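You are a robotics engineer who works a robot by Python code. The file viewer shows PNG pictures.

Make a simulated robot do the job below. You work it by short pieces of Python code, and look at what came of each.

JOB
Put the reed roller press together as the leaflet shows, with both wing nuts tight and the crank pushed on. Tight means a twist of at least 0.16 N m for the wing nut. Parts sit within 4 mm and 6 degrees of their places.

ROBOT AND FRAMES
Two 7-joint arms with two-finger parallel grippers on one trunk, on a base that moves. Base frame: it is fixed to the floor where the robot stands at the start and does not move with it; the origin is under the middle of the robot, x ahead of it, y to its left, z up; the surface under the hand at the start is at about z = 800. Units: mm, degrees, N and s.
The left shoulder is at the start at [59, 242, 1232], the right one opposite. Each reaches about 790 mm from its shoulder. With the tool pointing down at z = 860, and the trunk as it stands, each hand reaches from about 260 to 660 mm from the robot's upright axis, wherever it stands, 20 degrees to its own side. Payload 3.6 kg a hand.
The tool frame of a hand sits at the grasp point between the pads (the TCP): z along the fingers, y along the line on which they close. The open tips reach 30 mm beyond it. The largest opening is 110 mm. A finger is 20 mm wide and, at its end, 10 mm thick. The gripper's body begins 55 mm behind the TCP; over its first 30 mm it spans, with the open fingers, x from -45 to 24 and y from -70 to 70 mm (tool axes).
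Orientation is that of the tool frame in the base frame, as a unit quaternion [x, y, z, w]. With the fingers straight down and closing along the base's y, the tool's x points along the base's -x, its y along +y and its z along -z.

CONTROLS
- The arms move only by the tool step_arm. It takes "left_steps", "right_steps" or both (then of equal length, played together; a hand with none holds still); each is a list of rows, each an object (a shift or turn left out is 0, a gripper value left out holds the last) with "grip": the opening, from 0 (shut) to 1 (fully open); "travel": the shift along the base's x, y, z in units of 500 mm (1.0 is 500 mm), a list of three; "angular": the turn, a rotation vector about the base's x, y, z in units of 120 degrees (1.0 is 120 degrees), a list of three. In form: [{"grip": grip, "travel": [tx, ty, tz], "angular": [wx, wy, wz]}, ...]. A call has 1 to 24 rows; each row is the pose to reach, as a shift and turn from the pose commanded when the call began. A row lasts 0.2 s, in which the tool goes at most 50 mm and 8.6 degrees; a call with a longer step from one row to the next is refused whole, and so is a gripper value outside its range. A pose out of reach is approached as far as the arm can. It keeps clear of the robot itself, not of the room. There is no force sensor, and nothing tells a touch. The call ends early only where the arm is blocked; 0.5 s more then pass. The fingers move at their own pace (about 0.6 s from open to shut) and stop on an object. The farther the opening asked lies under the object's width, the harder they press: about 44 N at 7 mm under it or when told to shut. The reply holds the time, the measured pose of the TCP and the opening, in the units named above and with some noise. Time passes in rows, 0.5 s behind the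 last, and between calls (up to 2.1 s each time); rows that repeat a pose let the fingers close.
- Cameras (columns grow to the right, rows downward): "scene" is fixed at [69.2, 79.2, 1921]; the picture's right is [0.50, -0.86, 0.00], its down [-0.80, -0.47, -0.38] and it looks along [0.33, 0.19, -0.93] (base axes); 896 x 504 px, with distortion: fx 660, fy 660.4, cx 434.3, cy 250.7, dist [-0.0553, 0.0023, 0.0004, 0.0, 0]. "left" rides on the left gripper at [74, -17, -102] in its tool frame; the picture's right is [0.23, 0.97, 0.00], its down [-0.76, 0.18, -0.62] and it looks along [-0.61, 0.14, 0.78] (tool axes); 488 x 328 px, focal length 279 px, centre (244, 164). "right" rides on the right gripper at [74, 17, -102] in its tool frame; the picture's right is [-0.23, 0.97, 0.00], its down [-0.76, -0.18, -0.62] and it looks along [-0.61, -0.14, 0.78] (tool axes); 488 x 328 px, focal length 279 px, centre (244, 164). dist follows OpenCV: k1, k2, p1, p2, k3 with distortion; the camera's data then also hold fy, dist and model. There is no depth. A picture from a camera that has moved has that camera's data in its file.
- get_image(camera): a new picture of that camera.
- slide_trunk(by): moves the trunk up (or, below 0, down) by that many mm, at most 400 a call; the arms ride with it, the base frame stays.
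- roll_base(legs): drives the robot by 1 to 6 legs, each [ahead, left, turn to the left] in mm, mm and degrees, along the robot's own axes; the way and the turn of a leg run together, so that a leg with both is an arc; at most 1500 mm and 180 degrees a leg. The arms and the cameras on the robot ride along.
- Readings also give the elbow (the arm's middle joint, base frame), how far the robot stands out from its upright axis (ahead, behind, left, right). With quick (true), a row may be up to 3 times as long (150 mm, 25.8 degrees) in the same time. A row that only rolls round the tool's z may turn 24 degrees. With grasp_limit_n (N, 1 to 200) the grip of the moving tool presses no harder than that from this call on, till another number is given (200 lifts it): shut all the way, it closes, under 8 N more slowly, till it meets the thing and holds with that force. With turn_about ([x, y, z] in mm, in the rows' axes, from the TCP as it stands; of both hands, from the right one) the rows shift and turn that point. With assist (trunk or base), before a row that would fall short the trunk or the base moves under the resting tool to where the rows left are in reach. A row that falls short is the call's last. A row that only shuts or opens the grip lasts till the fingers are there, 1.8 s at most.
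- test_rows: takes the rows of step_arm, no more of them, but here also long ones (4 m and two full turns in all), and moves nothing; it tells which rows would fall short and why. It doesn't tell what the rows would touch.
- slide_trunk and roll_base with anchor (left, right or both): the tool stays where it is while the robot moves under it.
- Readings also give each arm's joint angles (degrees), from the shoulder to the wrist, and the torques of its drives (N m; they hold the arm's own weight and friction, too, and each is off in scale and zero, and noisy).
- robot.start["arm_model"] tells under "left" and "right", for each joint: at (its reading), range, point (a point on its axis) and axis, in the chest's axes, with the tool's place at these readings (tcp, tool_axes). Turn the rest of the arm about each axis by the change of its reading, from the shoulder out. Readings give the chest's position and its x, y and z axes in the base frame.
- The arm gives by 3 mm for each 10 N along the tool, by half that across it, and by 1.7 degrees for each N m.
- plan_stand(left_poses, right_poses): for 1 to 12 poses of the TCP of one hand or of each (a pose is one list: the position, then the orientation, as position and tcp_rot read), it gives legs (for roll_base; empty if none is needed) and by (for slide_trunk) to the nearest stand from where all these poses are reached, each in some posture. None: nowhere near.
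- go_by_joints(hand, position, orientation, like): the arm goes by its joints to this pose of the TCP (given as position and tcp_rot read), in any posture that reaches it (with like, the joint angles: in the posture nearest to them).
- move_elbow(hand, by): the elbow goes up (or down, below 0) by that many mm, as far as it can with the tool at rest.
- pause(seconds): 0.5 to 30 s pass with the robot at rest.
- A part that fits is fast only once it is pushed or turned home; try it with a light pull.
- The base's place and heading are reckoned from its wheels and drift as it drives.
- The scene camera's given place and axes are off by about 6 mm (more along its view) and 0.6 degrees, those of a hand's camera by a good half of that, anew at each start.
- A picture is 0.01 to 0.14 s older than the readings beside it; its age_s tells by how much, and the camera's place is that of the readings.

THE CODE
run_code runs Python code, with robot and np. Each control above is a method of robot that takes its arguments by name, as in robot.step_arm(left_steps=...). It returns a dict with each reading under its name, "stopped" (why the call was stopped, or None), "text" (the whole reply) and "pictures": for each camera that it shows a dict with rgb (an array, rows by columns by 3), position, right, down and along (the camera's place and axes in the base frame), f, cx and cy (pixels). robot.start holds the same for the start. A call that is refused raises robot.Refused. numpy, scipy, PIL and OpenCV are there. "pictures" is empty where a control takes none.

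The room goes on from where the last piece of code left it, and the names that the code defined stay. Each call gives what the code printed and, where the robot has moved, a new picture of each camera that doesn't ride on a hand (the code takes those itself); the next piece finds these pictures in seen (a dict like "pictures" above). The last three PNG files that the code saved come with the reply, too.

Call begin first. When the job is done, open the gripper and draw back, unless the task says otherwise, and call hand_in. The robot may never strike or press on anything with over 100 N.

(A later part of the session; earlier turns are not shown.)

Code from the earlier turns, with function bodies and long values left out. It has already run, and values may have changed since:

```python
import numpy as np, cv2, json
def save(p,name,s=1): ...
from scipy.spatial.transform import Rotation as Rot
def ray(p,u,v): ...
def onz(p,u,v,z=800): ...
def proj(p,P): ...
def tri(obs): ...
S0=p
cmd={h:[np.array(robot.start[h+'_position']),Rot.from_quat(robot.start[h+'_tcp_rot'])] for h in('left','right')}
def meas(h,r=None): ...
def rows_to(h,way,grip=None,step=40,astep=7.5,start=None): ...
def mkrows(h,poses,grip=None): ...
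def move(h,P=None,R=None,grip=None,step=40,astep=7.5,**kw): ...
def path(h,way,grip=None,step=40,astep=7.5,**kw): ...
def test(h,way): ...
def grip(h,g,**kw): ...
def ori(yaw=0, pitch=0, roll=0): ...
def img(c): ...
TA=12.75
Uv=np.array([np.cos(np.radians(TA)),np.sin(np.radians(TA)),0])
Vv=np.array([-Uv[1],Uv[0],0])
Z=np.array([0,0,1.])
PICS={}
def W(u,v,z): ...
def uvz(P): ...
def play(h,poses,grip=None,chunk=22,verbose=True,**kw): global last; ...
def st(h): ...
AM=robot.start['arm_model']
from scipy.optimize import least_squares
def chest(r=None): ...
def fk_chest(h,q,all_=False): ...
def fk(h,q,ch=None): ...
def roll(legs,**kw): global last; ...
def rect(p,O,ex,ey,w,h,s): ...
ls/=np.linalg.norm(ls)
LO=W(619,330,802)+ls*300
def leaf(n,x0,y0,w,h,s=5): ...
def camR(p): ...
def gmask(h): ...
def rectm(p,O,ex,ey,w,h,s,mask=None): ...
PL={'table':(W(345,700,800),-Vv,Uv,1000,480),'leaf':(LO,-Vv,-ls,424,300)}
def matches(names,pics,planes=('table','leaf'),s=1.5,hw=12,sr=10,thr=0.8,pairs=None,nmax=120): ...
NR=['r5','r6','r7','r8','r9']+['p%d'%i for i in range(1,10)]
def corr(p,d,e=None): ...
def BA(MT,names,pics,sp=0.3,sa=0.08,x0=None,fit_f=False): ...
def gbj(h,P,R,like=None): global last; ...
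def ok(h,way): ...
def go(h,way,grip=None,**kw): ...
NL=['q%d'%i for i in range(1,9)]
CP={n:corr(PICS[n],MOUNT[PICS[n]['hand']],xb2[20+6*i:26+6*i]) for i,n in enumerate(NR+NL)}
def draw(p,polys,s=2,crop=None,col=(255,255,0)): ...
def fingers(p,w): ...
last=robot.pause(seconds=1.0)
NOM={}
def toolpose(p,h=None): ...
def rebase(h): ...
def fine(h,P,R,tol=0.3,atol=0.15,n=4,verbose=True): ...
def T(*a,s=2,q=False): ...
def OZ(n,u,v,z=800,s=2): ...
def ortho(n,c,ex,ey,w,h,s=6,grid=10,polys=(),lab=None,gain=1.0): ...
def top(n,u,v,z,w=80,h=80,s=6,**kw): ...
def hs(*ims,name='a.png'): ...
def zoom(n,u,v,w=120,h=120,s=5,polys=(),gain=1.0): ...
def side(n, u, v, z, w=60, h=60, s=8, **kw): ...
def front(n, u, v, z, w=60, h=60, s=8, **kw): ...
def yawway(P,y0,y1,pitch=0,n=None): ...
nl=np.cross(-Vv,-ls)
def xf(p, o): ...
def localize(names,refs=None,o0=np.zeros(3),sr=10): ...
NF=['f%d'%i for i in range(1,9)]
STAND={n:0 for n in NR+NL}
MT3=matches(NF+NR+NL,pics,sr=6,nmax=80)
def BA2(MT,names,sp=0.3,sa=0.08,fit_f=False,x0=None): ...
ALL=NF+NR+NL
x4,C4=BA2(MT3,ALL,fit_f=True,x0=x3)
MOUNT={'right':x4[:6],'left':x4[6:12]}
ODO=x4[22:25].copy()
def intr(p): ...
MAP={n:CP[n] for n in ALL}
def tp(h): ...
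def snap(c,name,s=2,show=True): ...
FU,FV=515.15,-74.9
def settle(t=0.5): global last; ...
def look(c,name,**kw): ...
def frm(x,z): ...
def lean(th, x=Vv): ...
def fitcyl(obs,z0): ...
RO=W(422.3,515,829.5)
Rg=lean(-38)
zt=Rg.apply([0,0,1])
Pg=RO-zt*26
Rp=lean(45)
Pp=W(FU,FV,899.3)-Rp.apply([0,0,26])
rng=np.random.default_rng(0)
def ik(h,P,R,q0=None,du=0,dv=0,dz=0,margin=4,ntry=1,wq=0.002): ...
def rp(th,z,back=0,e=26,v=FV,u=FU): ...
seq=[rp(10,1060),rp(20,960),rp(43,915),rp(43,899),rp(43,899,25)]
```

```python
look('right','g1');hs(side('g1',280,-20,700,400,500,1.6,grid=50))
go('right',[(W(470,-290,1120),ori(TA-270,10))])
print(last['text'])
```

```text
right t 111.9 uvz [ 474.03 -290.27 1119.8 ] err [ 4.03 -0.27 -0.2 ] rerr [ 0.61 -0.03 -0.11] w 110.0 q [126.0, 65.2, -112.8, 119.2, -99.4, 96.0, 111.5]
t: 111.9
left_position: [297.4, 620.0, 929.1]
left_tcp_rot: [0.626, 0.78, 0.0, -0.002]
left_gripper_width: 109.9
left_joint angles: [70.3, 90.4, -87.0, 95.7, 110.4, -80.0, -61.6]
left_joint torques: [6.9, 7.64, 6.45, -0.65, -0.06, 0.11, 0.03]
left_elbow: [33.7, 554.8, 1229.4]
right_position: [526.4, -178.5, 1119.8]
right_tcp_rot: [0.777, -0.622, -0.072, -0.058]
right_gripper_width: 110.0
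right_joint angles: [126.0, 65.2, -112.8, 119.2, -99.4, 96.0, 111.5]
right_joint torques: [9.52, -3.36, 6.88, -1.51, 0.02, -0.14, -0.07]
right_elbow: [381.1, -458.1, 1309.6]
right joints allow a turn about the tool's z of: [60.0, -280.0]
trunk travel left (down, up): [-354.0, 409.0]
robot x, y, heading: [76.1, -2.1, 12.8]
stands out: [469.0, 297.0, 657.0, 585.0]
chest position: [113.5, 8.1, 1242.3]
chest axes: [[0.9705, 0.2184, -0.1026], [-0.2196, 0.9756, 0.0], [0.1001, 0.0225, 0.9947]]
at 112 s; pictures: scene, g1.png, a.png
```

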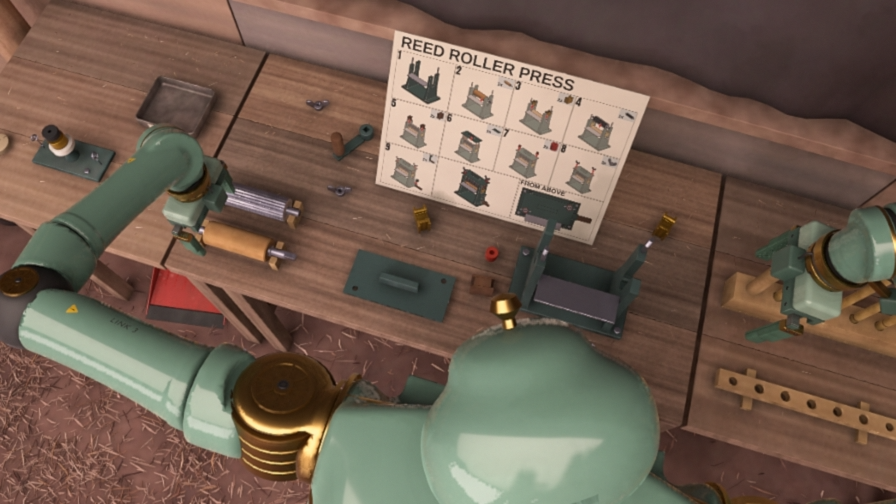

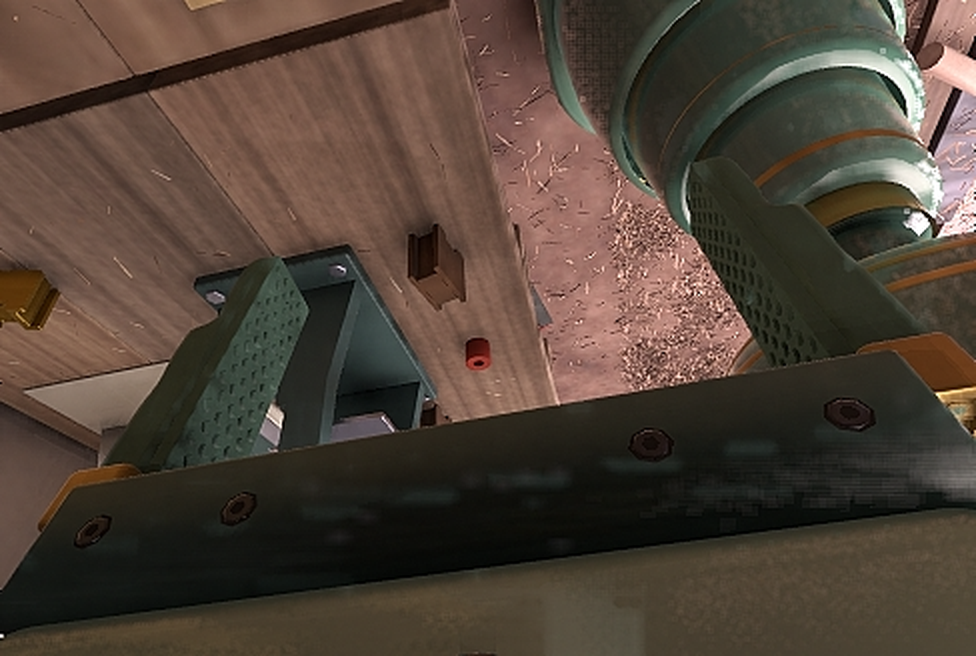

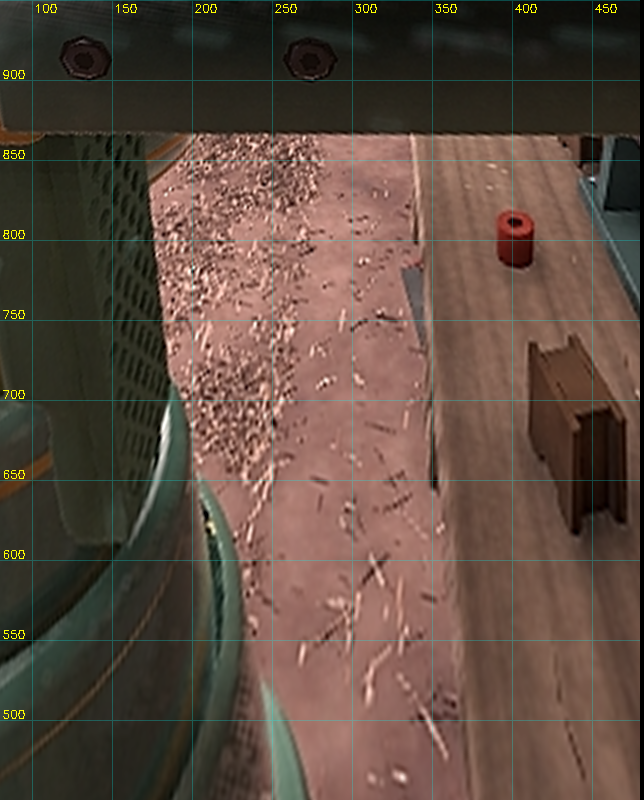

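```python
OZ('g1',516,227,0);OZ('g1',546,340,0);OZ('g1',545,40,150);OZ('g1',560,90,150)
RO=W(422.7,515,828.0)
Rg=lean(-38);zt=Rg.apply([0,0,1]);Pg=RO-zt*25
rebase('left')
go('left',[(Pg-zt*60,Rg)],grip=54/110)
fine('left',Pg-zt*35,Rg)
look('left','o4')
p=CP['o4'];save(draw(p,fingers(p,last['left_gripper_width']),2),'o4.png')
```

```text
g1 (516, 227) uvz [401.1  584.81   0.  ]
g1 (546, 340) uvz [ 399.52 1115.61    0.  ]
g1 (545, 40) uvz [263.73  47.63 150.  ]
g1 (560, 90) uvz [250.51 143.05 150.  ]
left t 113.7 uvz [374.63 516.05 896.6 ] err [4.26 1.05 1.62] rerr [-0.23 -0.44 -0.02] w 54.1 q [82.1, 110.8, -121.5, 115.2, 45.9, -13.5, -49.1]
fine left 3 at [385.45 514.33 875.82] err [-0.31 -0.67  0.54] [0.29 0.05 0.1 ]
at 116 s; pictures: scene, o4.png
```

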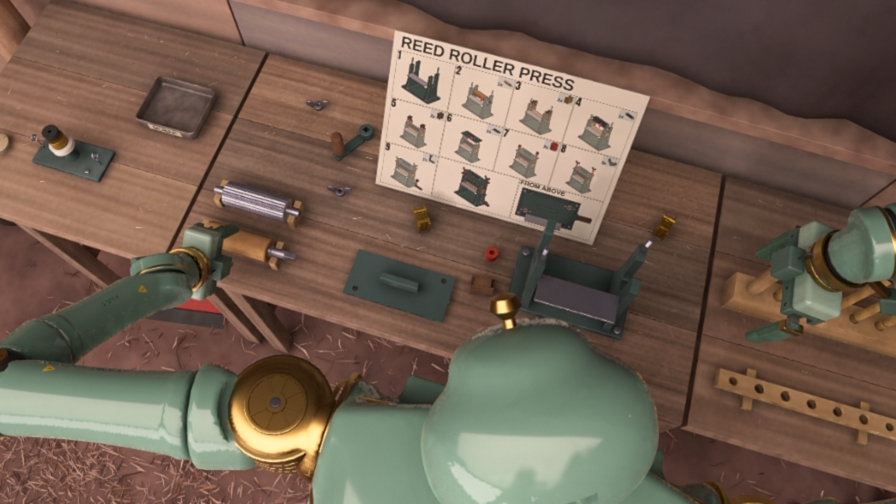

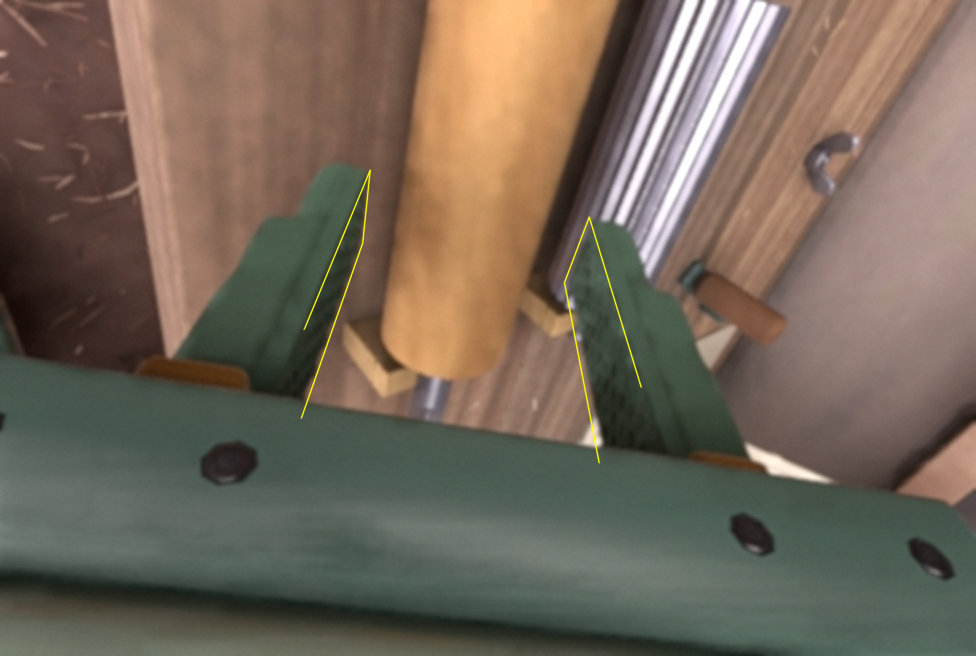

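```python
def fine(h,P,R,tol=0.3,atol=0.15,n=4,verbose=True,gain=1.0):
    P=np.array(P,float);log=[]
    for i in range(n+1):
        Pm,Rm=rebase(h);e=P-Pm;a=(R*Rm.inv()).as_rotvec();log.append((round(float(np.linalg.norm(e)),2),round(float(np.degrees(np.linalg.norm(a))),2)))
        if (np.linalg.norm(e)<tol and np.degrees(np.linalg.norm(a))<atol) or i==n: break
        g=gain if np.linalg.norm(e)<3 else 1
        ps=rows_to(h,[(Pm+e*g,Rot.from_rotvec(a*g)*Rm)],step=15)
        play(h,ps+ps[-1:]*2,verbose=False)
    if verbose: print('fine',h,log,'at',uvz(Pm),'err',uvz(-e),uvz(-np.degrees(a)))
    return Pm,Rm
fine('left',Pg-zt*12,Rg)
fine('left',Pg,Rg)
look('left','o5')
grip('left',0.0)
look('left','o6');print(uvz(CP['o6']['tcp']-Pg))
```

```text
fine left [(23.62, 0.32), (2.18, 0.24), (0.76, 0.23), (1.43, 0.44), (0.7, 0.27)] at [400.6  514.92 857.27] err [ 0.68 -0.08  0.11] [-0.21 -0.1   0.14]
fine left [(11.68, 0.27), (0.51, 0.37), (0.68, 0.26), (0.85, 0.24), (1.06, 0.32)] at [407.76 515.96 847.6 ] err [ 0.45  0.96 -0.1 ] [ 0.23 -0.1  -0.2 ]
left t 123.8 uvz [410.41 516.05 847.4 ] err [ 2.65  0.09 -0.2 ] rerr [ 0.07 -0.48 -0.14] w 43.1 q [100.0, 99.5, -143.6, 105.1, 15.6, -11.6, -17.6]
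[ 1.5  -0.73  1.05]
at 124 s; pictures: scene, o5.png, o6.png
```

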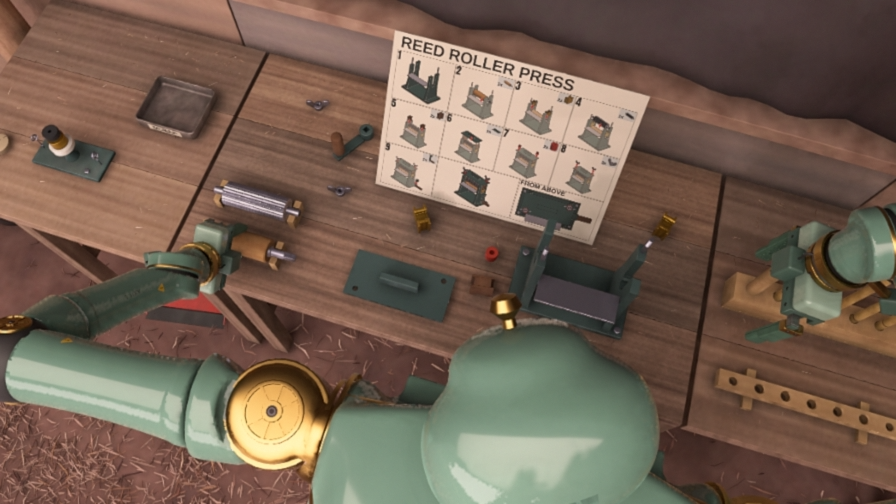

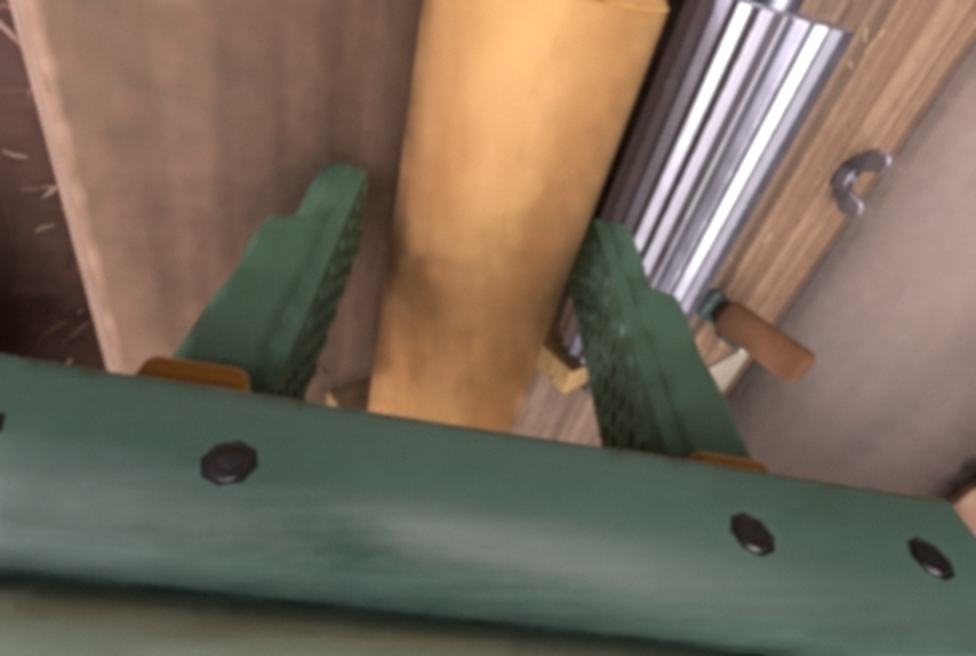

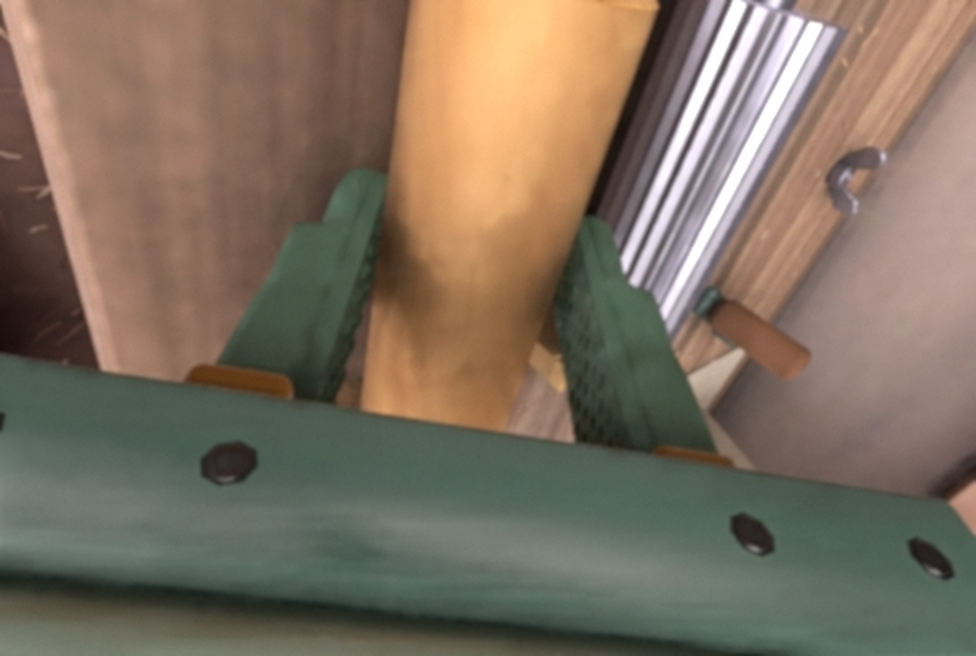

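```python
P0,R0_=cmd['left']
go('left',[(P0+Z*15,None)],step=5)
go('left',[(P0+Z*80,None)],step=20)
look('left','o7');print(last['left_elbow'],last['left_joint torques'])
go('left',[(W(450,480,1060),lean(-10))])
print(uvz(last['left_elbow']))
```

```text
left t 125.3 uvz [411.35 516.14 861.3 ] err [ 3.6   0.19 -1.3 ] rerr [-0.04 -0.11 -0.2 ] w 43.1 q [88.9, 100.2, -131.4, 107.4, 23.5, -12.5, -24.0]
left t 126.5 uvz [408.69 514.8  925.7 ] err [ 0.94 -1.16 -1.9 ] rerr [-0.04 -0.11 -0.2 ] w 43.1 q [62.3, 106.9, -99.4, 115.6, 48.5, -15.0, -43.3]
[-41.1, 534.7, 1268.1] [4.28, 8.83, 6.48, -0.09, -0.23, 0.7, 0.05]
left t 128.3 uvz [ 449.69  481.22 1057.6 ] err [-0.31  1.22 -2.4 ] rerr [-0.15 -0.11 -0.05] w 43.1 q [46.1, 98.5, -44.6, 112.7, 117.3, -88.1, -46.8]
[ 130.34  535.23 1275.5 ]
at 128 s; pictures: scene, o7.png
```

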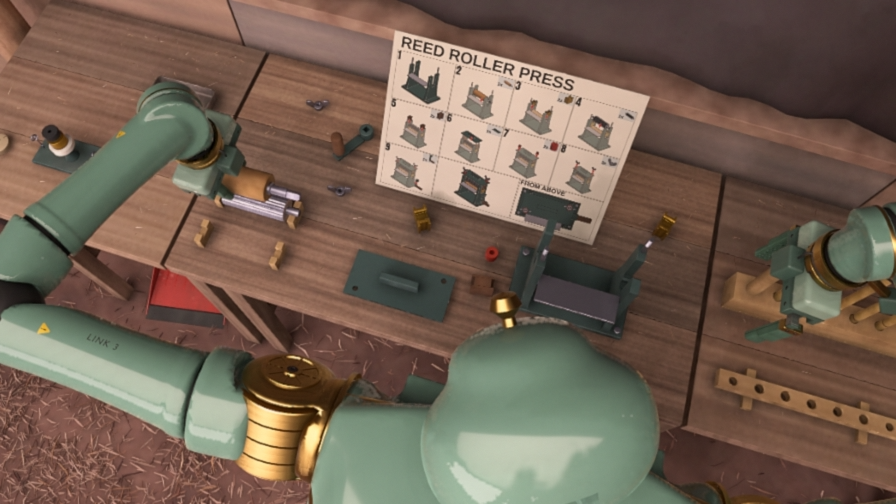

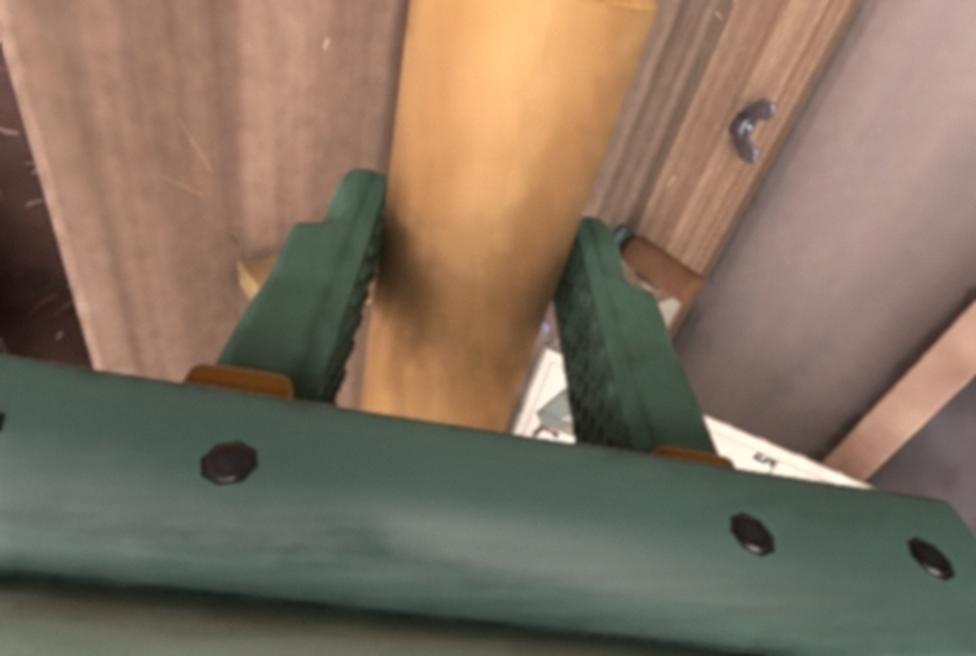

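```python
def elbow(h,by):
    global last
    last=robot.move_elbow(hand=h,by=by);print(last['stopped'],uvz(last[h+'_elbow']),last[h+'_joint angles']);rebase(h)
elbow('left',-70)
go('left',[(W(480,380,1090),lean(0))])
go('left',[(W(500,250,1120),lean(0))])
print(uvz(last['left_elbow']))
```

```text
None [ 135.66  537.   1201.3 ] [144.7, 98.2, -131.7, 112.9, 118.4, -107.7, -38.8]
left t 132.2 uvz [ 483.91  380.07 1089.9 ] err [ 3.91  0.07 -0.1 ] rerr [ 0.2   0.3  -0.09] w 43.1 q [131.7, 74.7, -122.2, 111.9, 133.7, -108.3, -20.9]
left t 133.6 uvz [ 504.67  249.78 1121.8 ] err [ 4.67 -0.22  1.8 ] rerr [ 0.2   0.3  -0.09] w 43.1 q [130.5, 54.1, -118.3, 113.1, 139.2, -100.4, -6.1]
[ 312.    461.32 1336.8 ]
at 134 s; pictures: scene
```

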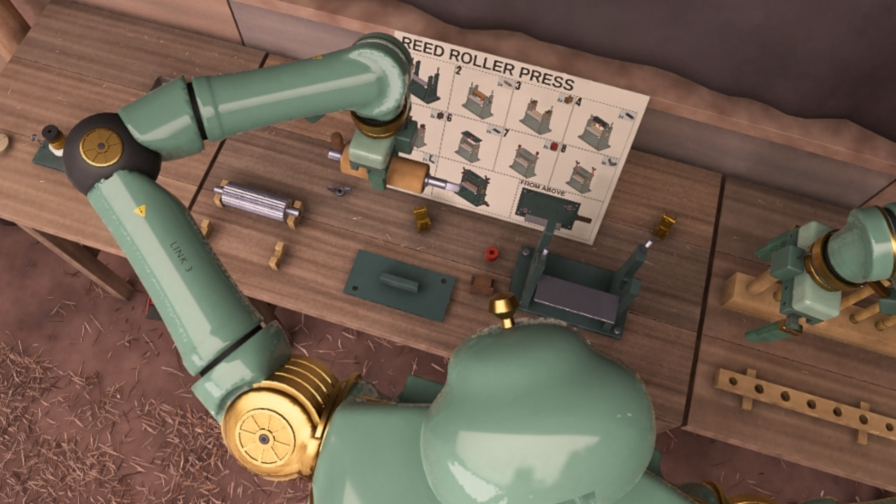

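```python
CP['r1']=intr(corr(PICS['r1'],MOUNT['right']));CP['S0']=S0
T('r1',15,535,'S0',1724,486);T('r1',122,422,'f1',50,482);T('r1',122,422,'S0',1602,508)
go('right',[(W(430,-180,1140),ori(TA-270,10))])
def slide(by,**kw):
    global last
    last=robot.slide_trunk(by=by,**kw);print(last['stopped'],uvz(last['chest position']),last['chest axes'][2],last['trunk travel left (down, up)']);rebase('left');rebase('right')
roll([[55,-130,0]])
slide(30)
st('left');st('right')
```

```text
uvz [ 590.61 -402.24 1096.86] [5.0, 5.0]
uvz [ 586.07 -362.32 1025.79] [1.42, 1.42]
uvz [ 583.81 -350.61 1031.33] [6.01, 6.01]
right t 134.9 uvz [ 433.23 -181.49 1138.6 ] err [ 3.23 -1.49 -1.4 ] rerr [ 0.45 -0.01 -0.2 ] w 110.0 q [125.0, 51.0, -105.1, 128.4, -94.4, 89.6, 137.3]
None [161.6, -111.8, 12.8] [ 132.94 -144.71    0.  ] [485.0, 313.0, 555.0, 534.0]
None [ 164.31 -145.65 1268.5 ] [0.0831, 0.0192, 0.9964] [-385.0, 378.0]
left t 137.8 uvz [ 559.94  122.03 1151.5 ] err [ 1.55 -0.46 -0.06] rerr [-0.01 -0.05 -0.01] w 43.1 q [114.7, 56.1, -101.0, 111.4, 138.7, -111.4, 0.6]
right t 137.8 uvz [ 490.32 -307.08 1167.9 ] err [ 1.04 -1.46  1.36] rerr [-0.01 -0.15 -0.14] w 110.0 q [103.6, 51.4, -81.7, 126.8, -108.2, 107.2, 132.9]
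at 138 s; pictures: scene
```

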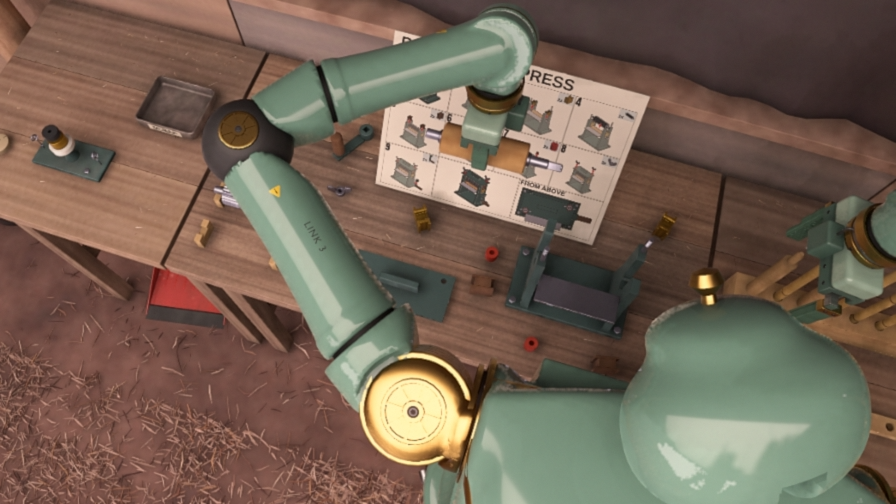

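```python
def localize(names,refs=None,sr=8,apply=True):
    global ODO
    refs=refs or [n for n in MAP if MAP[n]['hand']=='right'];pics={n:MAP[n] for n in refs};pics.update({n:CP[n] for n in names})
    M=matches(names+refs,pics,pairs=lambda a,b:(a in names)!=(b in names),sr=sr,nmax=60)
    XX=[]
    for pl,a,b,ua,ub in M:
        O,ex,ey,_,_=PL[pl];nn=np.cross(ex,ey);oo,d=ray(MAP[b],*ub);XX.append(oo+d*((O-oo)@nn)/(d@nn))
    XX=np.array(XX);UA=np.array([m[3] for m in M]);NA=np.array([m[1] for m in M])
    def cam(n,o): return intr(corr(xf(PICS[n],o),MOUNT[PICS[n]['hand']]))
    def f(o,nn=names):
        return np.concatenate([proj(cam(n,o[:3]),XX[NA==n]-Z*(o[3] if len(o)>3 else 0))-UA[NA==n] for n in nn]).ravel()
    s=least_squares(f,ODO,loss='cauchy',f_scale=0.5);rn=np.linalg.norm(f(s.x).reshape(-1,2),axis=1)
    print('odo',s.x,'was',ODO,'n',len(M),'med',np.median(rn).round(2),'inl',(rn<1).mean().round(2))
    for n in names:
        if (NA==n).sum()>8:
            s1=least_squares(lambda o:f(np.r_[o[:2],s.x[2],o[2]],[n]),np.r_[s.x[:2],0],loss='cauchy',f_scale=0.5);print('  ',n,(NA==n).sum(),s1.x)
    if apply:
        ODO=s.x
        for n in names:
            q=xf(PICS[n],ODO);q['tcp'],q['R']=toolpose(q);CP[n]=intr(corr(q,MOUNT[q['hand']]))
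        rebase('left');rebase('right')
    return s.x
go('right',[(W(500,-120,1080),ori(TA-270,0))]);look('right','h1',show=False)
go('right',[(W(500,-215,1080),ori(TA-270,10)),(W(510,-215,1010),ori(TA-270,20))]);look('right','h2',show=False)
localize(['h1','h2'])
hs(*[top(n,515,-148,980.3,40,110,7,grid=10,gain=1.8) for n in('h1','h2')],top('h1',515,-3,980.3,40,110,7,grid=10,gain=1.8),side('h2',515,-154.6,940,70,110,7,gain=1.8))
```

```text
right t 139.5 uvz [ 502.56 -120.69 1079.9 ] err [ 2.56 -0.69 -0.1 ] rerr [0.02 0.16 0.07] w 110.0 q [97.5, 9.8, -92.2, 103.9, -121.4, 106.1, 150.5]
right t 141.4 uvz [ 510.8  -217.91 1010.5 ] err [ 0.8  -2.91  0.5 ] rerr [-0.26 -0.17  0.08] w 110.0 q [78.9, 39.4, -87.2, 119.7, -124.8, 83.3, 145.5]
odo [-1.73  0.55  0.08] was [-2.07 -0.19  0.05] n 269 med 0.36 inl 0.77
   h1 179 [-1.97  0.71  0.08]
   h2 90 [-1.84 -0.9   0.88]
at 142 s; pictures: scene, a.png
```

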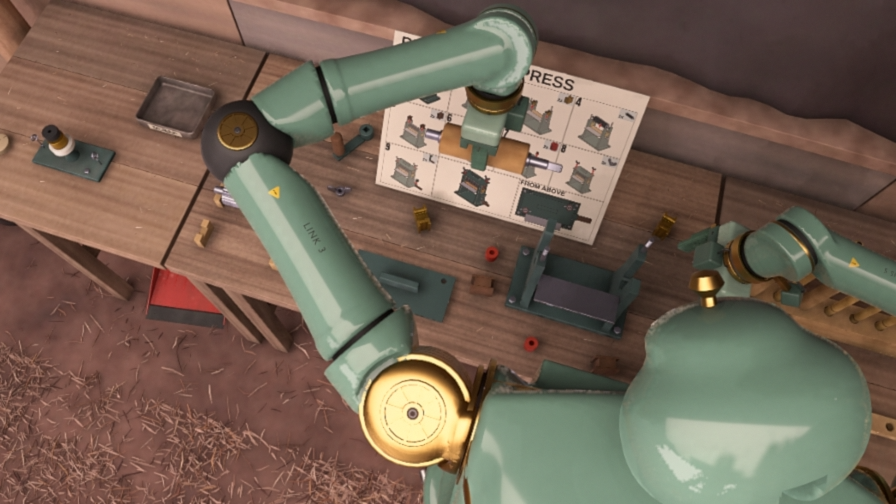

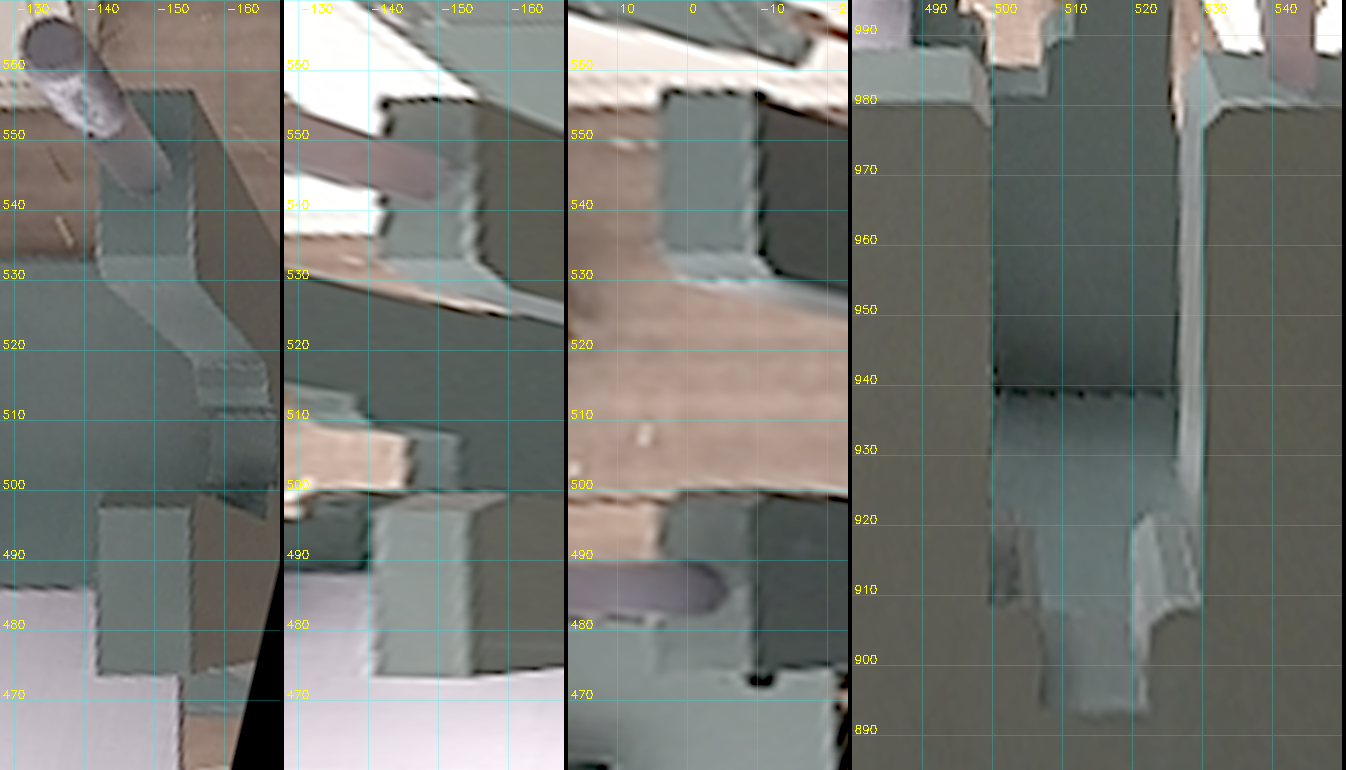

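```python
def shift(pa,pb,c,ex,ey,w,h,s=4):
    O=c-ex*w/2-ey*h/2
    q=dict(pa);q['rgb']=pb['rgb']
    A=cv2.cvtColor(rect(pa,O,ex,ey,w,h,s),cv2.COLOR_RGB2GRAY).astype(np.float32);B=cv2.cvtColor(rect(q,O,ex,ey,w,h,s),cv2.COLOR_RGB2GRAY).astype(np.float32)
    M=np.eye(2,3,dtype=np.float32);cc,M=cv2.findTransformECC(cv2.GaussianBlur(A,(0,0),2),cv2.GaussianBlur(B,(0,0),2),M,cv2.MOTION_TRANSLATION,(3,100,1e-6),None,5)
    return -M[:,2]/s
pa=look('right','t0',show=False);P0,R0_=cmd['right'];r0=meas('right')[0]
for d in (0.5,1,1.5,2,2.5,3,2.5,2,1.5,1,0.5,0,-0.5,0):
    move('right',P0+Uv*d,R0_,verbose=False);pb=look('right','t1',show=False)
    print(d,'cam',uvz(pb['tcp']-pa['tcp']),'rot',uvz(np.degrees((pb['R']*pa['R'].inv()).as_rotvec())),'read',uvz(meas('right')[0]-r0),'fk',uvz(fk('right',last['right_joint angles'])[0]-P0),'seen u,z',shift(pa,pb,W(490,-154.6,978),Uv,Z,40,16))
```

```text
0.5 cam [ 0.46 -0.34  0.51] rot [ 0.06 -0.03  0.05] read [0.79 2.59 2.3 ] fk [ 2.59 -1.78  1.29] seen u,z [0.66 0.64]
1 cam [2.22 0.74 0.59] rot [-0.04 -0.19 -0.04] read [1.44 2.75 2.8 ] fk [ 2.85 -1.48  1.73] seen u,z [1.26 1.26]
1.5 cam [2.12 0.76 0.49] rot [-0.04 -0.18 -0.04] read [1.44 2.75 2.7 ] fk [ 3.13 -2.16  1.65] seen u,z [1.22 1.21]
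2 cam [2.12 0.76 0.49] rot [-0.04 -0.18 -0.04] read [1.44 2.75 2.7 ] fk [ 3.13 -2.16  1.65] seen u,z [1.23 1.21]
2.5 cam [2.61 1.4  2.42] rot [-0.06 -0.12  0.12] read [3.45 3.01 3.3 ] fk [ 4.3  -0.72  2.54] seen u,z [2.3  3.14]
3 cam [2.61 1.4  2.32] rot [-0.06 -0.11  0.11] read [3.43 2.92 3.2 ] fk [ 4.3  -0.72  2.54] seen u,z [2.28 3.06]
2.5 cam [1.75 1.68 2.35] rot [ 0.02 -0.02  0.09] read [2.52 4.35 2.7 ] fk [ 3.47 -0.35  2.82] seen u,z [1.69 2.91]
2 cam [-0.42  0.14  1.33] rot [-0.05 -0.06  0.07] read [1.29 3.91 1.9 ] fk [ 3.05 -0.87  2.29] seen u,z [1.01 1.73]
1.5 cam [-0.64 -0.    1.84] rot [-0.05 -0.07  0.07] read [0.96 3.78 2.5 ] fk [ 2.48 -0.66  2.44] seen u,z [0.73 2.16]
1 cam [-0.75  0.02  1.83] rot [-0.05 -0.06  0.07] read [0.96 3.78 2.4 ] fk [ 2.48 -0.66  2.44] seen u,z [0.69 2.13]
0.5 cam [0.59 2.13 2.77] rot [-0.08 -0.05  0.05] read [-1.31  3.27  2.5 ] fk [ 1.78 -1.2   2.56] seen u,z [-0.31  2.58]
0 cam [0.48 2.15 2.66] rot [-0.09 -0.05  0.05] read [-1.31  3.27  2.5 ] fk [ 1.78 -1.2   2.56] seen u,z [-0.37  2.51]
-0.5 cam [-0.4   1.26  1.83] rot [-0.04  0.01  0.09] read [-1.65  3.14  1.9 ] fk [ 1.23 -0.82  2.2 ] seen u,z [-0.71  2.  ]
0 cam [-0.3   1.24  1.93] rot [-0.04  0.01  0.09] read [-1.65  3.14  2.  ] fk [ 1.23 -0.82  2.2 ] seen u,z [-0.68  1.99]
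at 156 s; pictures: scene
```

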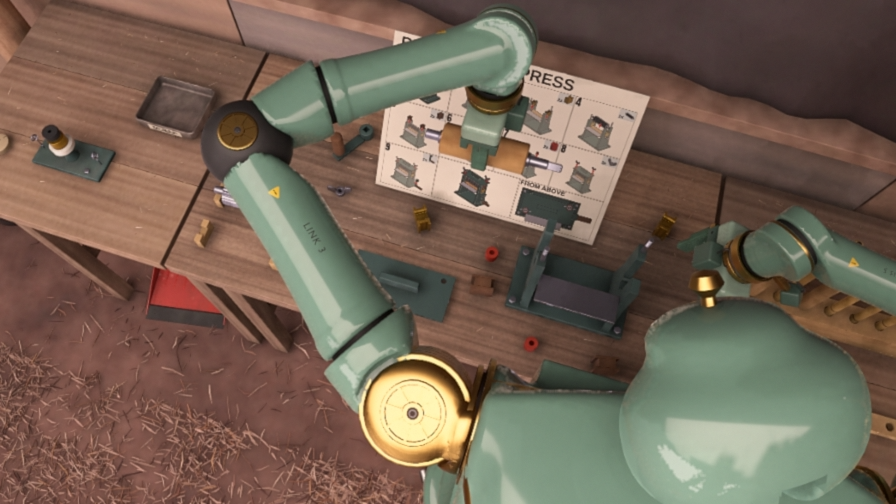

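```python
KF={h:None for h in('left','right')}
def o2m(P,R):
    c=W(520,-75,0);Rz=Rot.from_euler('z',ODO[2],degrees=True);return c+Rz.apply(P-c)+W(ODO[0],ODO[1],0),Rz*R
def tpo(h,p=None):
    # filtered tool pose in the odometry frame
    p=p or img(h);Pc,Rc=toolpose(p,h);Pr,Rr=meas(h);q=last[h+'_joint angles'];k=KF[h]
    key=(tuple(last['trunk travel left (down, up)']));base=np.array(last['robot x, y, heading'])
    if k is None or np.abs(base-k['base']).max()>2:
        k=KF[h]={'ch':chest(),'key':key,'base':base,'off':np.zeros(3),'var':100.,'P':None,'zc':None,'zr':None}
    if key!=k['key']:
        k['ch']=chest();k['key']=key;k['var']+=1.2;k['zc']=k['zr']=None
    P,Rt,_,_=fk(h,q,k['ch']);Rf=Rot.from_matrix(Rt)
    if k['P'] is not None:
        k['var']+=(0.004*np.linalg.norm(P-k['P']))**2+(0.01*np.abs(np.array(q)-k['q']).max())**2+0.002
    k['P'],k['q']=P,np.array(q)
    for nm,zz in(('zc',Pc-P),('zr',Pr-P)):
        if k[nm] is None or np.linalg.norm(zz-k[nm])>0.45:
            g=k['var']/(k['var']+0.5);k['off']=k['off']+g*(zz-k['off']);k['var']*=1-g
        k[nm]=zz
    return P+k['off'],Rot.concatenate([Rc,Rr,Rf]).mean()
def tp(h): return o2m(*tpo(h))
def camfrom(h,P,R,p):
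    pos,C=NOM[h];q=dict(p);q['position']=P+R.apply(pos);q['right'],q['down'],q['along']=(R.as_matrix()@C).T;return q
def snap(c,name,s=2,show=True):
    p=img(c)
    if c!='scene':
        p['hand']=c;p=camfrom(c,*tpo(c,p),p);PICS[name]=p;q=xf(p,ODO);q['tcp'],q['R']=toolpose(q);q['w']=last[c+'_gripper_width']
        p=CP[name]=intr(corr(q,MOUNT[c]))
    else: PICS[name]=CP[name]=p
    if show: save(p,name+'.png',s)
    return p
# redo the map with the right noise level; add h1,h2
PICS_old={n:PICS[n] for n in ALL}
for n in ALL:
    p=PICS[n];Pc,Rc=toolpose(p)
    if n in NR+NL or n in NF:
        Pr,Rr=p['tcp'],p['R']
        if np.linalg.norm(Pr-Pc)>1e-6: PICS[n]=camfrom(p['hand'],(Pc+Pr)/2,Rot.concatenate([Rc,Rr]).mean(),p)
x5,C5=BA2(MT3,ALL,sp=0.6,sa=0.07,fit_f=True,x0=x4)
```

```text
cost 200.5260380837068
R mount [ 1.46  1.02 -3.52  0.02  0.04  0.54] +- [0.29 0.46 0.48 0.06 0.04 0.04]
L mount [ 3.63  2.47  9.99  0.14 -0.12  0.14] +- [0.43 0.57 0.55 0.09 0.06 0.05]
planes [ 0.58 -0.34 -2.73 -0.29  0.01  0.02  0.1  -0.   -0.4  -0.36] stand [-1.56 -0.01  0.04] median res 0.13044956481261996 inl 0.9146205357142857
pose dev rms [0.29 0.4  0.35 0.03 0.02 0.02]
at 156 s; pictures: none, as the robot has not moved
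```

```python
from scipy.ndimage import map_coordinates,gaussian_filter
MOUNT={'right':x5[:6],'left':x5[6:12]}
def intr(p):
    p['cx'],p['cy'],p['f']=243.6,163.64,279.1;return p
for n in ALL:
    t_=toolpose(xf(PICS[n],x5[22:25]) if STAND[n] else PICS[n]);CP[n]=intr(C5[n]);CP[n]['tcp'],CP[n]['R']=t_;CP[n]['w']=110
MAP={n:CP[n] for n in ALL}
n1=nl+Vv*x5[13]/100+ls*x5[14]/100;n1/=np.linalg.norm(n1);Ol=W(690,120,932)+nl*x5[15]
ex_=-Vv+n1*(Vv@n1);ex_/=np.linalg.norm(ex_);PL['leaf']=(LO-n1*((LO-Ol)@n1),ex_,np.cross(n1,ex_),424,300)
B0=np.stack([Uv,Vv,Z],1)
def box(lo,hi,O=np.zeros(3),B=B0): return (np.array(lo,float),np.array(hi,float),np.array(O,float),B)
def boxedges(lo,hi):
    E=[]
    for ax in range(3):
        o=[i for i in range(3) if i!=ax]
        for a in(lo,hi):
            for b in(lo,hi):
                p=np.zeros(3);p[o[0]]=a[o[0]];p[o[1]]=b[o[1]];q=p.copy();p[ax]=lo[ax];q[ax]=hi[ax];E.append((p,q))
    return E
def hidden(c,X,boxes,shr=0.35):
    h=np.zeros(len(X),bool)
    for lo,hi,O,B in boxes:
        x=(X-O)@B;d=(c-O)@B-x;d[np.abs(d)<1e-9]=1e-9
        t1=(lo+shr-x)/d;t2=(hi-shr-x)/d;tn=np.minimum(t1,t2).max(1);tf=np.maximum(t1,t2).min(1);h|=(tf>np.maximum(tn,0))&(tn<1)
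    return h
def handboxes(P,R,w,m=2.0):
    B=R.as_matrix();out=[box([-47,-110,-130],[27,110,-52],P,B)]
    for s in(1,-1):
        for z0,z1,t,hw in((8,30,10,10),(-15,8,18,11),(-55,-15,28,14)):
            y=sorted([s*(w/2-m),s*(w/2+t+m)]);out.append(box([-hw-m,y[0],z0],[hw+m,y[1],z1+m],P,B))
    return out
FX=np.array([515.6,-74.8,0,980.3,73,6.75,15,42,907.8,7.65,892.5,30,73,1026.,4.0,28.6,921.5]) # u v yaw top cheek th in out ledge notch bottom su sv stop sr tray trayz
def frame_model(x,cam):
    u,v,yaw,tp_,ck,th,ui,uo,zl,un,zb,su,sv,zs,sr,tu,tz=x;B=Rot.from_euler('z',yaw,degrees=True).as_matrix()@B0;O=W(u,v,0);S=[];bx=[]
    c=(cam-O)@B
    for s in(1,-1):
        v0,v1=s*ck-th,s*ck+th
        for t in(1,-1):
            bx.append(box([min(t*ui,t*uo),v0,810],[max(t*ui,t*uo),v1,tp_],O,B));bx.append(box([min(t*un,t*ui*1.1),v0,810],[max(t*un,t*ui*1.1),v1,zl],O,B))
            for vv in(v0,v1):
                S+=[([t*ui,vv,zl+3],[t*ui,vv,tp_-5]),([t*uo,vv,925],[t*uo,vv,tp_-1]),([t*(ui+4),vv,tp_],[t*(uo-1),vv,tp_]),([t*un,vv,zb+1],[t*un,vv,zl-4]),([t*(un+3.5),vv,zl],[t*(ui-.5),vv,zl])]
            S+=[([t*uo,v0+1,tp_],[t*uo,v1-1,tp_])]
        for vv in(v0,v1): S+=[([-un+1,vv,zb],[un-1,vv,zb])]
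        bx.append(box([-ui,v0,810],[ui,v1,zb],O,B))
        a=np.array([-s*su,s*sv]);d=a-c[:2];d/=np.linalg.norm(d);nn=np.array([-d[1],d[0]])
        for t in(1,-1): S.append((list(a+t*sr*nn)+[tp_+26],list(a+t*sr*nn)+[zs-3]))
        bx.append(box([a[0]-3,a[1]-3,tp_],[a[0]+3,a[1]+3,zs],O,B))
    bx.append(box([-74.5,-66,tz-3],[-tu,66,tz],O,B))
    S=np.array(S,float)@B.T+O
    return S,bx
def edgepts(p,S,bx,rng_=3.0,ds=3.0,thr=2.0):
    if 'g' not in p: p['g']=gaussian_filter(255*(p['rgb'].astype(float)/255)**0.6,(0.6,0.6,0))
    g=p['g'];out=[];bx=bx+(handboxes(p['tcp'],p['R'],p.get('w',110)) if 'tcp' in p else [])
    ts=np.arange(-rng_,rng_+.01,0.25)
    for i,(a,b) in enumerate(S):
        if min((a-p['position'])@p['along'],(b-p['position'])@p['along'])<20: continue
        ua,ub=proj(p,[a,b]);L=np.linalg.norm(ub-ua)
        if L<1.0: continue
        n=max(1,int(L/ds));X=a+(b-a)*((np.arange(n)+.5)/n)[:,None];uv=proj(p,X);d=(ub-ua)/L;nn=np.array([-d[1],d[0]])
        okk=~hidden(p['position'],X,bx)&(uv[:,0]>4)&(uv[:,0]<483)&(uv[:,1]>4)&(uv[:,1]<323)
        for u in uv[okk]:
            pts=u+ts[:,None,None]*nn+np.array([-1,0,1])[None,:,None]*d*min(1,L/3)
            pr=np.stack([map_coordinates(g[...,k],[pts[...,1],pts[...,0]],order=1).mean(1) for k in range(3)],1)
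            gr=np.linalg.norm(pr[4:]-pr[:-4],axis=1)/np.sqrt(3);j=int(np.argmax(gr*np.exp(-(ts[2:-2]/rng_)**2*0.7)))
            while 0<j<len(gr)-1 and max(gr[j-1],gr[j+1])>gr[j]: j+=1 if gr[j+1]>gr[j-1] else -1
            if j==0 or j==len(gr)-1 or gr[j]<thr: continue
            lo_=max(0,j-3);hi_=min(len(gr),j+4);w=np.maximum(gr[lo_:hi_]-gr[j]*.5,0);t=(ts[2:-2][lo_:hi_]*w).sum()/w.sum()
            out.append((i,*(u+nn*t)))
    return np.array(out).reshape(-1,3)
def edgeres(p,S,E):
    i=E[:,0].astype(int);a=proj(p,S[i,0]);b=proj(p,S[i,1]);d=b-a;d/=np.linalg.norm(d,axis=1)[:,None]
    return (E[:,1]-a[:,0])*-d[:,1]+(E[:,2]-a[:,1])*d[:,0]
def dcam(p,e):
    q=dict(p);q['position']=p['position']+B0@e[:3];C=Rot.from_rotvec(np.radians(B0@e[3:6])).as_matrix()@camR(p);q['right'],q['down'],q['along']=C.T;return q
def rob(r,s=0.4): return np.sign(r)*np.sqrt(np.log1p((r/s)**2))*0.6
FN=NF+['p9','r2'][:1];x=FX.copy();dd=np.zeros((len(FN),6))
for it,rg in enumerate((3,2.5,2)):
    E=[edgepts(dcam(CP[n],dd[i]),*frame_model(x,CP[n]['position']),rg) for i,n in enumerate(FN)]
    def f(y):
        d=y[17:].reshape(-1,6)
        f.r=[edgeres(dcam(CP[n],d[i]),frame_model(y[:17],CP[n]['position'])[0],E[i]) for i,n in enumerate(FN)]
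        return np.r_[rob(np.concatenate(f.r)),(d/[.3,.3,.3,.04,.04,.04]).ravel(),(y[:17]-FX)/3]
    s=least_squares(f,np.r_[x,dd.ravel()]);x=s.x[:17];dd=s.x[17:].reshape(-1,6);f(s.x)
    print(x,[len(e) for e in E],np.median(np.abs(np.concatenate(f.r))))
print(dd);FX=x.copy()
def showfit(p,S,bx,s=3,crop=None,col=(255,255,0)):
    polys=[];bx=bx+(handboxes(p['tcp'],p['R'],p.get('w',110)) if 'tcp' in p else [])
    for a,b in S:
        X=a+(b-a)*np.linspace(0,1,12)[:,None];v=~hidden(p['position'],X,bx)
        polys+=[X[k:k+2] for k in range(0,11,2) if v[k] and v[k+1]]
    return draw(p,polys,s,crop,col)
p=dcam(CP['f8'],dd[7]);save(showfit(p,*frame_model(FX,p['position']),4,(170,30,350,210)),'a.png')
```

```text
[ 515.63  -74.94   -0.26  980.5    72.92    6.8    15.17   41.79  908.11    7.69  893.45   30.09   72.95 1026.      3.81   28.6   921.5 ] [170, 166, 115, 108, 211, 170, 121, 141, 53] 0.1788213886553236
[ 515.63  -74.94   -0.26  980.47   72.93    6.81   15.17   41.78  908.17    7.74  893.41   30.13   73.07 1026.      3.75   28.6   921.5 ] [168, 168, 114, 112, 209, 168, 119, 141, 53] 0.17079233168529329
[ 515.63  -74.94   -0.26  980.47   72.93    6.8    15.17   41.79  908.17    7.75  893.41   30.11   73.04 1026.      3.78   28.6   921.5 ] [165, 170, 114, 112, 208, 161, 116, 140, 53] 0.16306118989307516
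[[ 0.03 -0.05 -0.04 -0.   -0.   -0.  ]
 [ 0.03  0.16 -0.    0.01 -0.   -0.01]
 [ 0.17 -0.12  0.03 -0.   -0.01  0.01]
 [-0.25 -0.14  0.   -0.01  0.01 -0.02]
 [-0.    0.18 -0.07  0.01  0.    0.  ]
 [-0.01  0.12  0.02  0.01 -0.    0.  ]
 [ 0.06  0.03  0.05  0.   -0.01  0.  ]
 [-0.04 -0.16 -0.    0.    0.    0.01]
 [ 0.   -0.01 -0.   -0.   -0.   -0.  ]]
at 156 s; pictures: a.png
```

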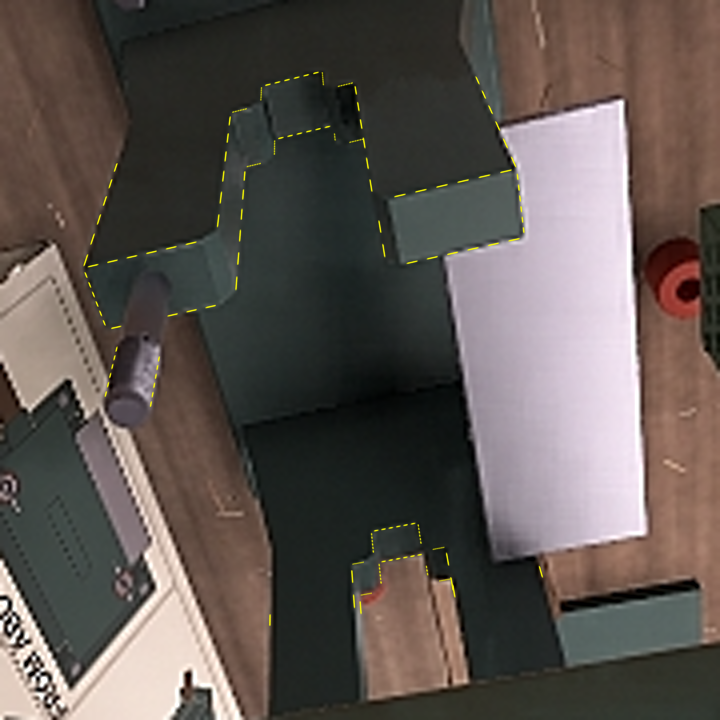

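```python
FB=Rot.from_euler('z',FX[2],degrees=True).as_matrix()@B0;FO=W(FX[0],FX[1],0);Fu,Fv=FB[:,0],FB[:,1]
def F(a,b,z): return FO+FB@np.array([a,b,z],float)
def inF(P): return (np.array(P)-FO)@FB
EXTRA=[]
def reg(n,feed=True,extra=(),q=False,sp=1.0):
    p0=CP[n];e=np.zeros(6);S,bx=frame_model(FX,p0['position']);bx=bx+list(EXTRA)+list(extra)
    for rg in(4,2.5,2):
        E=edgepts(dcam(p0,e),S,bx,rg)
        if len(E)<8: print('reg: too few');return p0
        s=least_squares(lambda y:np.r_[rob(edgeres(dcam(p0,y),S,E)),y/[sp,sp,sp,.07,.07,.07]],e);e=s.x
    r=edgeres(dcam(p0,e),S,E);sd=np.sqrt(np.diag(np.linalg.inv(s.jac.T@s.jac)))
    p=dcam(p0,e);dR=Rot.from_rotvec(np.radians(B0@e[3:]));p['R']=dR*p0['R'];p['tcp']=p['position']+dR.apply(p0['tcp']-p0['position']);CP[n]=p
    if not q: print('reg',n,e,'sd',sd[:3],'n',len(E),'med',np.median(np.abs(r)).round(2),'tcp F',inF(p['tcp']))
    if feed:
        k=KF[p['hand']];k['off']=k['off']+(p['tcp']-p0['tcp']);k['var']=0.05;rebase(p['hand'])
    return p
def cylsegs(c,a,r,t0,t1,cam,ends=(),n=24,m=1.0):
    d=cam-c;d=d-a*(d@a);D=np.linalg.norm(d);d/=D;e=np.cross(a,d);S=[]
    if D>r*1.05:
        for s in(1,-1):
            o=c+r*(d*r/D+s*e*np.sqrt(1-(r/D)**2));S.append((o+a*(t0+m),o+a*(t1-m)))
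    else: S+=[(c+a*t0,c+a*t0)]*2
    for t,rr in ends:
        an=np.linspace(0,2*np.pi,n+1);P=c+a*t+rr/np.cos(np.pi/n/1.4)*(np.outer(np.cos(an),d)+np.outer(np.sin(an),e));S+=[(P[i],P[i+1]) for i in range(n)]
    return S
def cylboxes(c,a,r,t0,t1):
    x=np.cross(a,Z if abs(a[2])<.9 else Uv);x/=np.linalg.norm(x);out=[]
    for an in np.radians([0,30,60,90,120,150]):
        xx=x*np.cos(an)+np.cross(a,x)*np.sin(an);out.append(box([-r*.966,-r*.259-.35,t0],[r*.966,r*.259+.35,t1],c,np.stack([xx,np.cross(a,xx),a],1)))
    return out
def roller_model(c,R,cam,sq=0):
    a=R.apply([0,1,0]);S=[];bx=[]
    for r,t0,t1,ends in((22,-59,59,((-58.6,22),(58.6,22))),(7,-90,-66,((-90,7),)),(7,66,85,()),(10,-65,-60,((-64.7,10),)),(10,60,65,((64.7,10),))):
        S+=cylsegs(c,a,r,t0,t1,cam,ends);bx+=cylboxes(c,a,r,t0,t1)
    Bq=(R*Rot.from_euler('y',sq,degrees=True)).as_matrix()
    for i in(1,-1):
        for j in(1,-1): S.append((c+Bq@[4.8*i,-91,4.8*j],c+Bq@[4.8*i,-106,4.8*j]))
        S+=[(c+Bq@[3.7*i,-110,-3],c+Bq@[3.7*i,-110,3]),(c+Bq@[-3,-110,3.7*i],c+Bq@[3,-110,3.7*i])]
    bx.append(box([-4.8,-109,-4.8],[4.8,-90,4.8],c,Bq))
    return np.array(S),bx
def rp(th,z,back=0,a=0,b=0):
    R=lean(th,Fv);return F(a,b,z)-R.apply([0,0,25+back]),R
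ODO=np.array([-1.4,0.0,0.05]);KF={h:None for h in('left','right')};rebase('left');rebase('right')
go('right',[(W(520,-250,1030),ori(TA-270,25))])
go('left',[(W(520,0,1130),lean(0)),rp(10,1090),rp(10,1050)])
look('left','k0');look('right','k1')
```

```text
right t 156.5 uvz [ 522.58 -250.61 1031.  ] err [ 2.58 -0.61  1.  ] rerr [ 0.38 -0.24 -0.23] w 110.0 q [77.4, 47.7, -82.3, 120.6, -117.4, 79.4, 138.2]
left t 158.8 uvz [ 522.26  -72.14 1076.8 ] err [2.29 2.8  2.18] rerr [-0.19 -0.18 -0.01] w 43.1 q [104.7, 24.7, -102.5, 105.8, 136.2, -97.8, 17.3]
at 160 s; pictures: scene, k0.png, k1.png
```

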